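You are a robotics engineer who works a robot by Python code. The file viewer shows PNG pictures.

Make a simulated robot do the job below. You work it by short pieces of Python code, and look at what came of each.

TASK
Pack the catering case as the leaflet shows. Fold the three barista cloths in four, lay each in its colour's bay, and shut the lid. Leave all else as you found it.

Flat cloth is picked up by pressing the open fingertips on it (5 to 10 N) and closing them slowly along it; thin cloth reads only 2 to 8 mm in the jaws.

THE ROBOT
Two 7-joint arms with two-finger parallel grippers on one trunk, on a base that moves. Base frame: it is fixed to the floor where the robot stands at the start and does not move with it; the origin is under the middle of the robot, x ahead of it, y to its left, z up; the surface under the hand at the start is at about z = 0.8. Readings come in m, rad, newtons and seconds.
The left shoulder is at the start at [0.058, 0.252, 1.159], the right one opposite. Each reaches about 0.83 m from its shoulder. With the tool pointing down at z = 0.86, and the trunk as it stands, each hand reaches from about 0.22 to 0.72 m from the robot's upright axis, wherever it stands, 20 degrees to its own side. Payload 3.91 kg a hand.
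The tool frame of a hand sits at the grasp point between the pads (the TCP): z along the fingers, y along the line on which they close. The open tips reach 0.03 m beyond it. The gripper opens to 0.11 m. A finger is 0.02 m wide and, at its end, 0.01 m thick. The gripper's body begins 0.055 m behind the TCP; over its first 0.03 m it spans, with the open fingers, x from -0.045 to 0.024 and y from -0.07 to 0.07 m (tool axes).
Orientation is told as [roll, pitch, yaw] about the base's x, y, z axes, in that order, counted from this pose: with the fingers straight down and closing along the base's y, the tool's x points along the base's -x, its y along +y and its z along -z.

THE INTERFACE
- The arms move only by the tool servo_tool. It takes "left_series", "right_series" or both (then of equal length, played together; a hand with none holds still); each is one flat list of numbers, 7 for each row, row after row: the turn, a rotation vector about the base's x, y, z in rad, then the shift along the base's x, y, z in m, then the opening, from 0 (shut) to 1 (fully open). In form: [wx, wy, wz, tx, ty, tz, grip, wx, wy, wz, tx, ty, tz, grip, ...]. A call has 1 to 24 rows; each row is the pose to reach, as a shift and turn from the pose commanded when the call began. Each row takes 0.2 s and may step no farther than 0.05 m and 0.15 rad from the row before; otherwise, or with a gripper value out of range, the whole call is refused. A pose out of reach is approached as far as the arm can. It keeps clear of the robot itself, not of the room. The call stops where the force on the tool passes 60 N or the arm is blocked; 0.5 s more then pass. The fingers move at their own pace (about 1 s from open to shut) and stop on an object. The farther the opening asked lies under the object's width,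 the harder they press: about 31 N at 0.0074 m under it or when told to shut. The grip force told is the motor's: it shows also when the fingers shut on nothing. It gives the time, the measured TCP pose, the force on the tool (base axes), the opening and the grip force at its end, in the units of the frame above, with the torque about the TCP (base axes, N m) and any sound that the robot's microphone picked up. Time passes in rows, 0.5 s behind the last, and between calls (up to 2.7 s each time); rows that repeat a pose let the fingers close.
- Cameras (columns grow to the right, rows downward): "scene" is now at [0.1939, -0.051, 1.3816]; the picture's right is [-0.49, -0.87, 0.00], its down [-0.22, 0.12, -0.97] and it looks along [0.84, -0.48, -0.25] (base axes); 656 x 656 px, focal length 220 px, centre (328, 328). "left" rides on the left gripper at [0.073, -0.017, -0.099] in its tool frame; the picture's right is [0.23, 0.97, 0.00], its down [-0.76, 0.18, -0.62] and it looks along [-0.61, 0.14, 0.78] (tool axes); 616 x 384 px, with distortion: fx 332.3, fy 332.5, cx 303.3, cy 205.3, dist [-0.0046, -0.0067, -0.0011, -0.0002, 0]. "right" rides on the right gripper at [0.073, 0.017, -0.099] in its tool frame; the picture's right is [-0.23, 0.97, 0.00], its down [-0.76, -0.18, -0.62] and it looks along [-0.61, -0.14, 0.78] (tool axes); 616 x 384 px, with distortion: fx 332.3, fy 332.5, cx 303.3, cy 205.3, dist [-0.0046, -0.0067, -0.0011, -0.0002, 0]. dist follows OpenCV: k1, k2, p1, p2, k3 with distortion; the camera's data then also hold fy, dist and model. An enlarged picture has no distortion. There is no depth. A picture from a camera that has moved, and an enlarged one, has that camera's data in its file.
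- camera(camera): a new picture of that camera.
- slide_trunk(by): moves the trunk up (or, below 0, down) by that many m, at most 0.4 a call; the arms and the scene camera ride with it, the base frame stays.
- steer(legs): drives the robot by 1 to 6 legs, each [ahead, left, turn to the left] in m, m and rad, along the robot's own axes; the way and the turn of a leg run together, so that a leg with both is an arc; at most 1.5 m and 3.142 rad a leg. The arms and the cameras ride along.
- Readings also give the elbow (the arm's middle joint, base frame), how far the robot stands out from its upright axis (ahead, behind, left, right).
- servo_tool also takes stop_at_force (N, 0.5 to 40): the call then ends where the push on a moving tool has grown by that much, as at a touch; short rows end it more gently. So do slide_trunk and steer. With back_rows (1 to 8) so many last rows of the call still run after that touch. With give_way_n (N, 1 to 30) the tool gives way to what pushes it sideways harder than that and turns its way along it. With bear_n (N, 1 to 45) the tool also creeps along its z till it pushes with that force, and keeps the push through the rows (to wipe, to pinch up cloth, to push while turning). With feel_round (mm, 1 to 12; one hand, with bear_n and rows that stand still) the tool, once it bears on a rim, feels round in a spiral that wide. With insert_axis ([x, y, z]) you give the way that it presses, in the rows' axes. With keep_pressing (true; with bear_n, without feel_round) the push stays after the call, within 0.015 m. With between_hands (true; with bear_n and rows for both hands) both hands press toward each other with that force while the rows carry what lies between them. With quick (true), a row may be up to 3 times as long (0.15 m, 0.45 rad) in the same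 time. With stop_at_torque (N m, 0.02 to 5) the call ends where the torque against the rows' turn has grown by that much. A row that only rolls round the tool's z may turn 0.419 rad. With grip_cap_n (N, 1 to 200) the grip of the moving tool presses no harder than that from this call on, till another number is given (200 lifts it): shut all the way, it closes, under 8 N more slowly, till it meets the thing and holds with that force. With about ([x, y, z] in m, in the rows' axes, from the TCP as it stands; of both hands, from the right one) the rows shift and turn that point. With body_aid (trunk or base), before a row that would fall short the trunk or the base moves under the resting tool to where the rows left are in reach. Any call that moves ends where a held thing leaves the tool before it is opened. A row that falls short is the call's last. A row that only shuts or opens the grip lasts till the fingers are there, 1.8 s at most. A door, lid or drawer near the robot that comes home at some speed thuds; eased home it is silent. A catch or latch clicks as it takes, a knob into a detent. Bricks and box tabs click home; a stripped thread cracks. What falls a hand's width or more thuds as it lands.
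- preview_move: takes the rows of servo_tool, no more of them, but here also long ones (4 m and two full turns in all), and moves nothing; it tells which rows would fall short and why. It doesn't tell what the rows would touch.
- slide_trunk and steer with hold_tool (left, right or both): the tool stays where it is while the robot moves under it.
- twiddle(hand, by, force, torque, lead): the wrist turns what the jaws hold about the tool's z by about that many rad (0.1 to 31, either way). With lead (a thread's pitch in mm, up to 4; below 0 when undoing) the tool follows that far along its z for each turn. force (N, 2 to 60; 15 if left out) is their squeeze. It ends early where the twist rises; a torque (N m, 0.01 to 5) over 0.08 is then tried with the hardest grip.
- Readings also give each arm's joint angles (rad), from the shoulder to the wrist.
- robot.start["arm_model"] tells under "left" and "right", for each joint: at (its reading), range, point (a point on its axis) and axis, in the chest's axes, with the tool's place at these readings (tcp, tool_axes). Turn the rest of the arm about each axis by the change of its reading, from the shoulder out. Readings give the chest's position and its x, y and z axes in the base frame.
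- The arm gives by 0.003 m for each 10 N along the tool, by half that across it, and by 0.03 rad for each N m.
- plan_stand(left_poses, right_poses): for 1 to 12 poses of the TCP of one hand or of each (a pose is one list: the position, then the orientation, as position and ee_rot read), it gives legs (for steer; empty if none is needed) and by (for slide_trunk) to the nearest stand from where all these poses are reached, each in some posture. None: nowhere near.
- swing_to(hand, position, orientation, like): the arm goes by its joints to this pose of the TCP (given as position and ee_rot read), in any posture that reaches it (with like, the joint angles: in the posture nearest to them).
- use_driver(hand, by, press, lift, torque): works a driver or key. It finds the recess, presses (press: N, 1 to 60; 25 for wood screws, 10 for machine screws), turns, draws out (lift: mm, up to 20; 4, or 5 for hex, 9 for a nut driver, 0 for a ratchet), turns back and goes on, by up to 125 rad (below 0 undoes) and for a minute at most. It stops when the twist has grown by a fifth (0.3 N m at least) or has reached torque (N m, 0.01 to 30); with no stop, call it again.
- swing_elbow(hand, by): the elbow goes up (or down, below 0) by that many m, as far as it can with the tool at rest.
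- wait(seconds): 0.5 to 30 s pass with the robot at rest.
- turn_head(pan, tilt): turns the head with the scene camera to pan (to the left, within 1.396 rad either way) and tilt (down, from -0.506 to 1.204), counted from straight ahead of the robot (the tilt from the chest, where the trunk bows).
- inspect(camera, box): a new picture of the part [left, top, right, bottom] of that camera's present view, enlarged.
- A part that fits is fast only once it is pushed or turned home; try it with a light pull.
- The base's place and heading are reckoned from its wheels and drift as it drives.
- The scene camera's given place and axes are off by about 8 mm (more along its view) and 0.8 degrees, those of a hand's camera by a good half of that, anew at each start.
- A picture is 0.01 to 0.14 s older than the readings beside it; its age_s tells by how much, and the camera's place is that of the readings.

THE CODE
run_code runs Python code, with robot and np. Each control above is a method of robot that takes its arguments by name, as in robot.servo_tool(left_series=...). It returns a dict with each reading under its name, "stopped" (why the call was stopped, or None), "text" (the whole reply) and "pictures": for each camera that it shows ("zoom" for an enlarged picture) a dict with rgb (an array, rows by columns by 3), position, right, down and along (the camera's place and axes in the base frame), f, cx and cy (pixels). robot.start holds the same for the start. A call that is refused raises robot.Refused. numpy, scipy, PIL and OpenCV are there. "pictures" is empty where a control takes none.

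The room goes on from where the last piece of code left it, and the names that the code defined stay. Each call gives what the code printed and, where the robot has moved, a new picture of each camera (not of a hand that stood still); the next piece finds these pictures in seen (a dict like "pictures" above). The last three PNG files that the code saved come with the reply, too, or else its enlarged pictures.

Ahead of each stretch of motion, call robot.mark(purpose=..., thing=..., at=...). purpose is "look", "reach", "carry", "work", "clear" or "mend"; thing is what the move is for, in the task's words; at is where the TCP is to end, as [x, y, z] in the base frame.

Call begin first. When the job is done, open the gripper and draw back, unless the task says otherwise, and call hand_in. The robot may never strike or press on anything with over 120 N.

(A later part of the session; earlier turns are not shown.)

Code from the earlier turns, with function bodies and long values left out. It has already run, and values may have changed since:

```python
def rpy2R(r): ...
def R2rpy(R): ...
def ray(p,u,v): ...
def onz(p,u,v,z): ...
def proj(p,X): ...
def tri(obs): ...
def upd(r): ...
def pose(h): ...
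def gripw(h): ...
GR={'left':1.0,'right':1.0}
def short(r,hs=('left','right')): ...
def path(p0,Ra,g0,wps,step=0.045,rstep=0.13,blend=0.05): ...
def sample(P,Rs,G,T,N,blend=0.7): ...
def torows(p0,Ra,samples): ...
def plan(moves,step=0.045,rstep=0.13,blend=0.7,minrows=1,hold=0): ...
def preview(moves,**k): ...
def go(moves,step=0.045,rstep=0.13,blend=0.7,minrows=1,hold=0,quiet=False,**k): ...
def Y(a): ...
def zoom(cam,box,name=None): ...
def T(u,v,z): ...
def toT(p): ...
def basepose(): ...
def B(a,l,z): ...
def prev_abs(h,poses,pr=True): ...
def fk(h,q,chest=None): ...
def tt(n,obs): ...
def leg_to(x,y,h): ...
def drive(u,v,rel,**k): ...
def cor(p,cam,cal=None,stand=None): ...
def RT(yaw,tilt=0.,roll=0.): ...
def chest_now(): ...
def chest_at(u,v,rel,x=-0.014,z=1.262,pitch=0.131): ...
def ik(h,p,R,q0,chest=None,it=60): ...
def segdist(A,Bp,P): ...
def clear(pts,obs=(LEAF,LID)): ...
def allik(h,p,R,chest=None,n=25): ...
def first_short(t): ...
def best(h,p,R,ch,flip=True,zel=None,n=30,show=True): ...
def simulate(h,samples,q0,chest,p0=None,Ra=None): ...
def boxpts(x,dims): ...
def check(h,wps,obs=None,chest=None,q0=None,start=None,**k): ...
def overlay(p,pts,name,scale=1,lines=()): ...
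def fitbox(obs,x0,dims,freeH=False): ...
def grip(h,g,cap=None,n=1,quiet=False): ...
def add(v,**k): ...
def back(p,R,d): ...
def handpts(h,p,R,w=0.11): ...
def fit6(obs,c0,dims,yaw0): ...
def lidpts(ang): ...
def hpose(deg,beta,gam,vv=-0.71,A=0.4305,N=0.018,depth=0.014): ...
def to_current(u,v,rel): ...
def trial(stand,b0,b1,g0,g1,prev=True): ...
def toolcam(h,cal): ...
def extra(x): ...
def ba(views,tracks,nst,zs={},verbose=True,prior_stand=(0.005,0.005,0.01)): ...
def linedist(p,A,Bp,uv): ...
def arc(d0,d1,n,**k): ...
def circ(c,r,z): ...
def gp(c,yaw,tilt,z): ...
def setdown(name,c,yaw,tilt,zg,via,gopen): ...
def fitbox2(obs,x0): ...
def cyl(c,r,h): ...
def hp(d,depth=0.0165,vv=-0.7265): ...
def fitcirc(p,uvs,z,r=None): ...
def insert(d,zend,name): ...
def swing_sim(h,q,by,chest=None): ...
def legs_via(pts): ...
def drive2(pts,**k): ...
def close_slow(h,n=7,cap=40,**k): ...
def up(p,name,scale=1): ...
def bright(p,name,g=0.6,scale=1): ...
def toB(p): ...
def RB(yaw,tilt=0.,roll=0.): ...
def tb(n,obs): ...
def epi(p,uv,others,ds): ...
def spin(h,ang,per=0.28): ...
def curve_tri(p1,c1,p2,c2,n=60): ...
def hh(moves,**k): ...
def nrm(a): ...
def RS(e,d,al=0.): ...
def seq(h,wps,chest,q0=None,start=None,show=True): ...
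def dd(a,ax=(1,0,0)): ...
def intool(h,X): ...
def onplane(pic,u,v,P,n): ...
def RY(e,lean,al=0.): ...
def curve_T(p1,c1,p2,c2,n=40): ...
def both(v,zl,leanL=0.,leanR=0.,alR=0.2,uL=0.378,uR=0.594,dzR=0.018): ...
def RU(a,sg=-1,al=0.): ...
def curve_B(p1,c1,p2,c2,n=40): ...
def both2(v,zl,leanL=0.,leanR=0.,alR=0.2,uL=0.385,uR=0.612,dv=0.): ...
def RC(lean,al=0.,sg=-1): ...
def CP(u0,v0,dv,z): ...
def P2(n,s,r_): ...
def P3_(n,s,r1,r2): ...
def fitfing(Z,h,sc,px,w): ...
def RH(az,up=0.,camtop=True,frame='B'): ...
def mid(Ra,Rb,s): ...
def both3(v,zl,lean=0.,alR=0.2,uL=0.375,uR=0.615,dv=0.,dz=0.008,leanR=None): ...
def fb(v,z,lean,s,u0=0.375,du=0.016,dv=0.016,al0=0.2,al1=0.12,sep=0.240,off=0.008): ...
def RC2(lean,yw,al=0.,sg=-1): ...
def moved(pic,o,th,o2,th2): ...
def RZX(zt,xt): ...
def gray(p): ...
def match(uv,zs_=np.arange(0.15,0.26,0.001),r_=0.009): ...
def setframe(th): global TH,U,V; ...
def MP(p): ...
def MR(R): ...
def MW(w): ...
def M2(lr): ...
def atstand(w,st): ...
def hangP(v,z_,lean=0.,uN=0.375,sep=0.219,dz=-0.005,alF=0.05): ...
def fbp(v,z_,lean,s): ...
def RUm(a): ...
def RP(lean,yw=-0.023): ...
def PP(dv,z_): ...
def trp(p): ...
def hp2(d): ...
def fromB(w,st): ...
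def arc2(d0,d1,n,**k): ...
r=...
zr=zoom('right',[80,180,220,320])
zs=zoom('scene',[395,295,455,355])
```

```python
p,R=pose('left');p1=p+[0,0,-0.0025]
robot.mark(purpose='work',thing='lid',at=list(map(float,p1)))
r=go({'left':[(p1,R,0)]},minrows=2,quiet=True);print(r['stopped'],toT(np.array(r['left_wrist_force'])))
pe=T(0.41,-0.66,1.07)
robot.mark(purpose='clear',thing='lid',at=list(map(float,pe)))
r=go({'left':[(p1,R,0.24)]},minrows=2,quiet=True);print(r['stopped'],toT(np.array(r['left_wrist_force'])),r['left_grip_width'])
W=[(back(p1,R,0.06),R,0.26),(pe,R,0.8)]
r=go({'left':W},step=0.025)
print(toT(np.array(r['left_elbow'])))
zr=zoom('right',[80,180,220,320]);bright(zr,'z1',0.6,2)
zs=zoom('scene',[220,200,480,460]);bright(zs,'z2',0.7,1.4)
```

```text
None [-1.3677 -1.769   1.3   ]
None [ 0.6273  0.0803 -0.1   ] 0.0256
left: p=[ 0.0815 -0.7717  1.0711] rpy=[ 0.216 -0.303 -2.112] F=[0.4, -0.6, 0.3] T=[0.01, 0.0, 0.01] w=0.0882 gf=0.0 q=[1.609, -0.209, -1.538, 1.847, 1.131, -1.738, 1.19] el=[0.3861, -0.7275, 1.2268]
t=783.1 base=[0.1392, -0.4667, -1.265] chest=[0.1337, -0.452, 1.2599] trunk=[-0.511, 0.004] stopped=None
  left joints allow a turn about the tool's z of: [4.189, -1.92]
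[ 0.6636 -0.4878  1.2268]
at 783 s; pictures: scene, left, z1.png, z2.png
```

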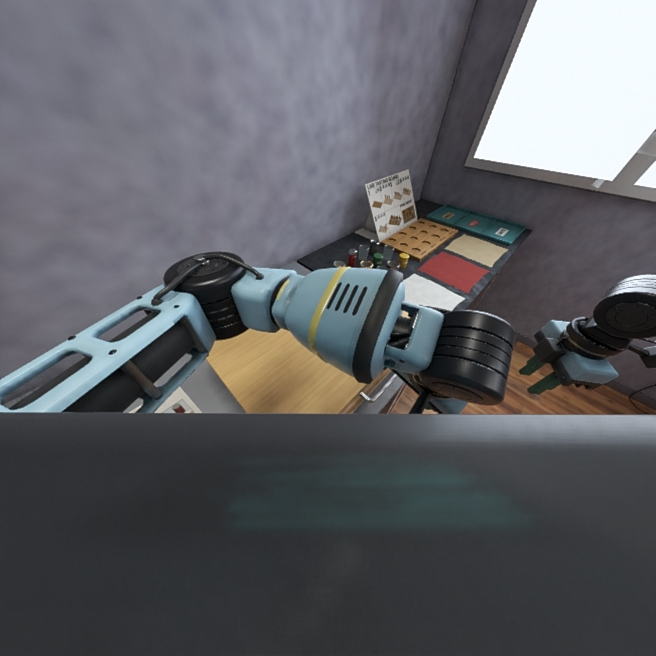

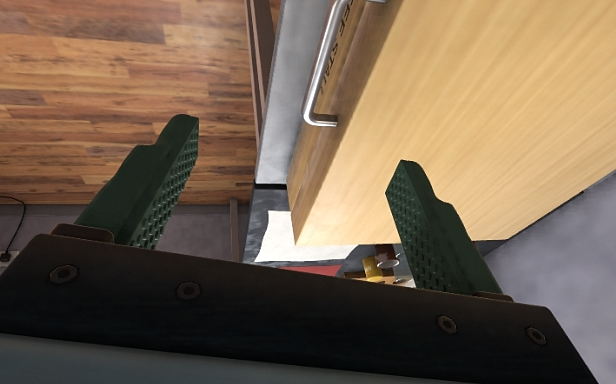

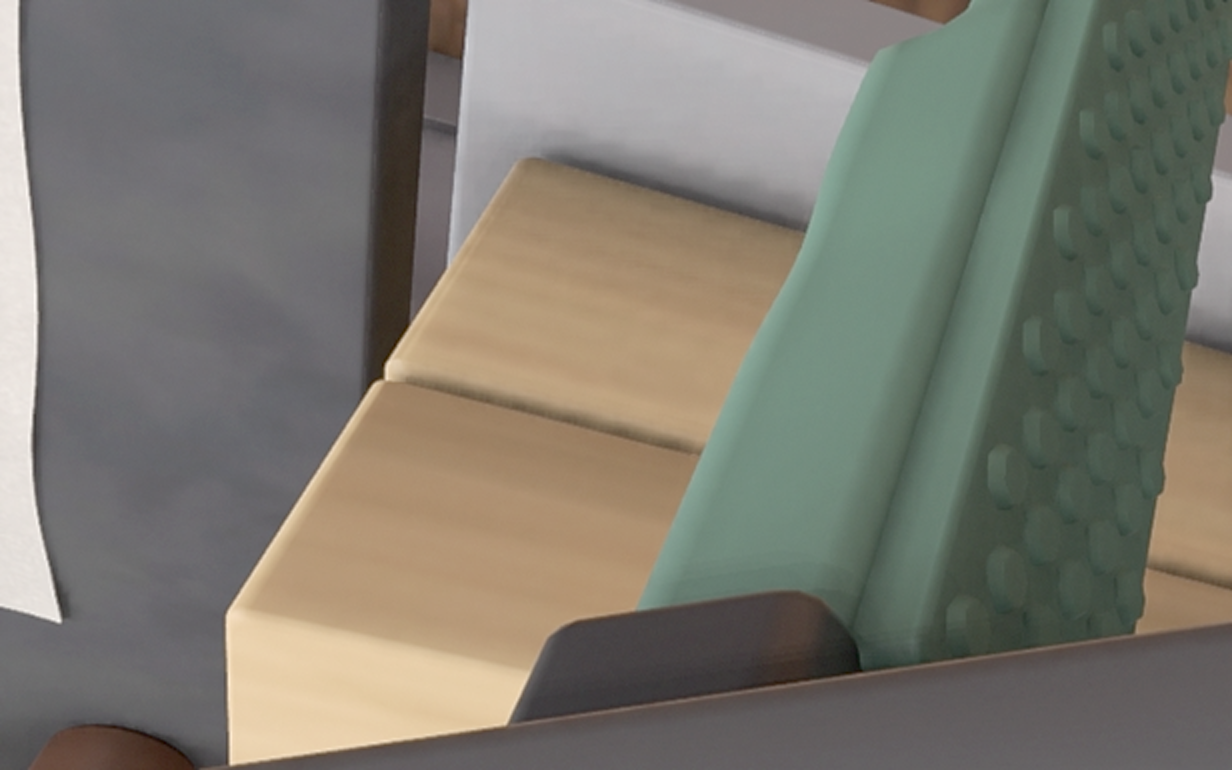

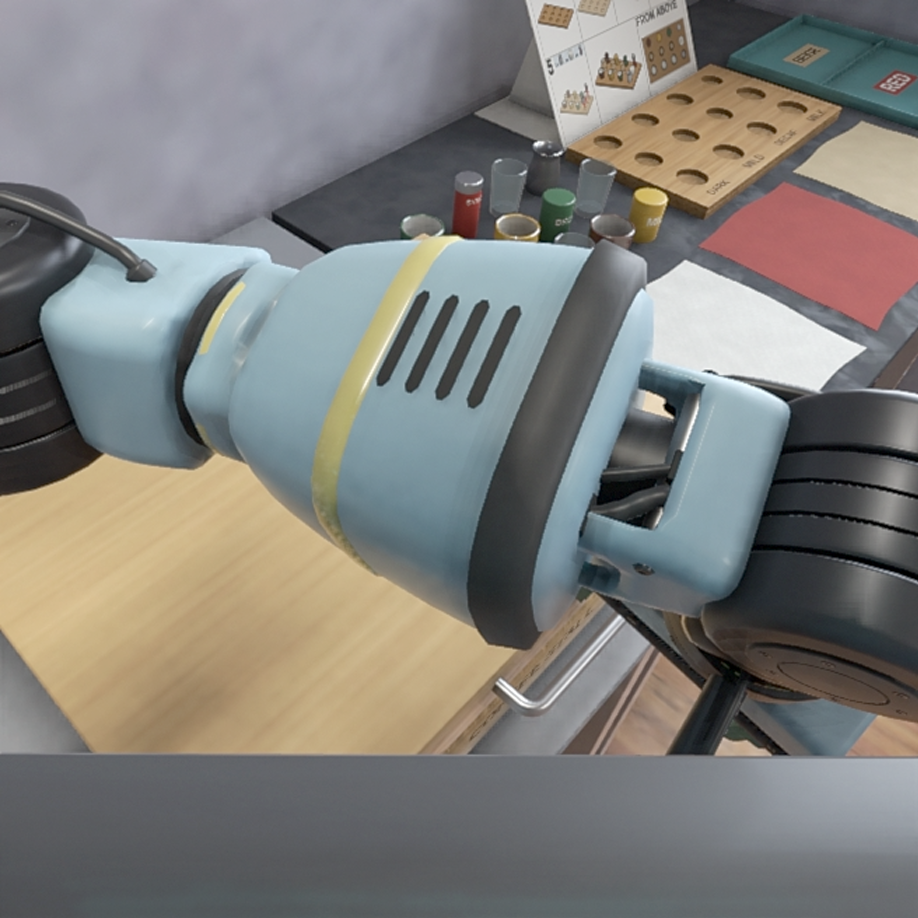

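```python
from PIL import Image
r = robot.camera(camera="scene")
Image.fromarray(r["pictures"]["scene"]["rgb"]).save("final_scene.png")
r2 = robot.camera(camera="right")
Image.fromarray(r2["pictures"]["right"]["rgb"]).save("final_right.png")
r3 = robot.camera(camera="left")
Image.fromarray(r3["pictures"]["left"]["rgb"]).save("final_left.png")
print(r["text"][:1500])
```

```text
taken
at 783 s; pictures: final_scene.png, final_right.png, final_left.png
```

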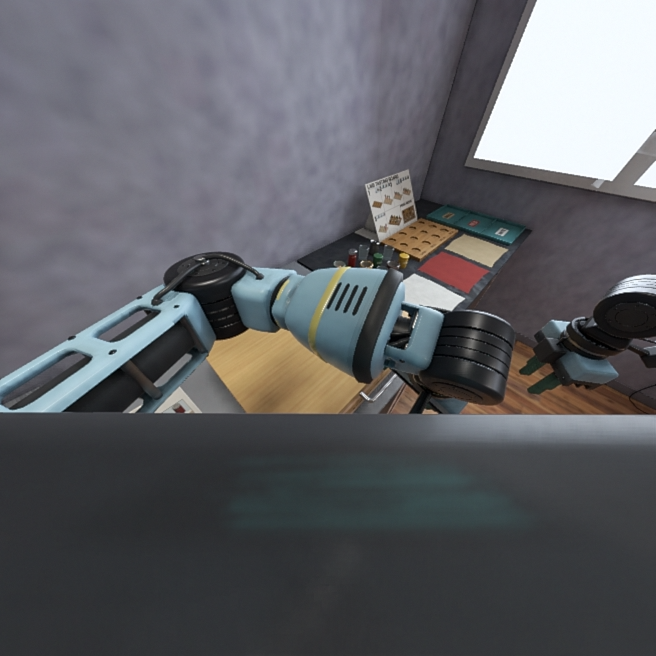

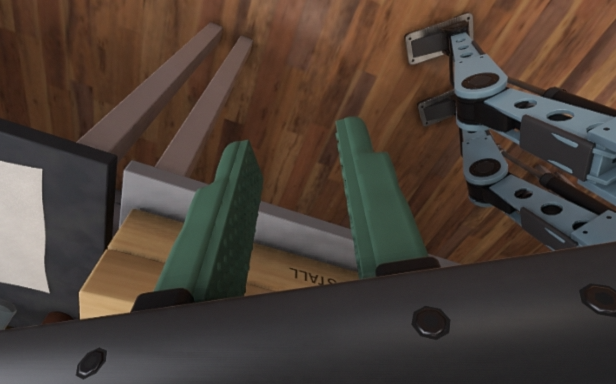

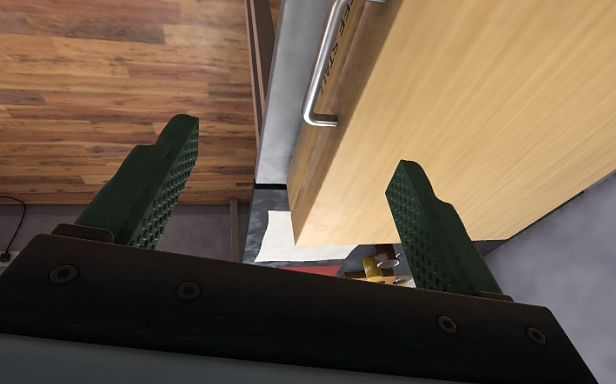

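Request:
hand_in()

```text
Handed in.
```

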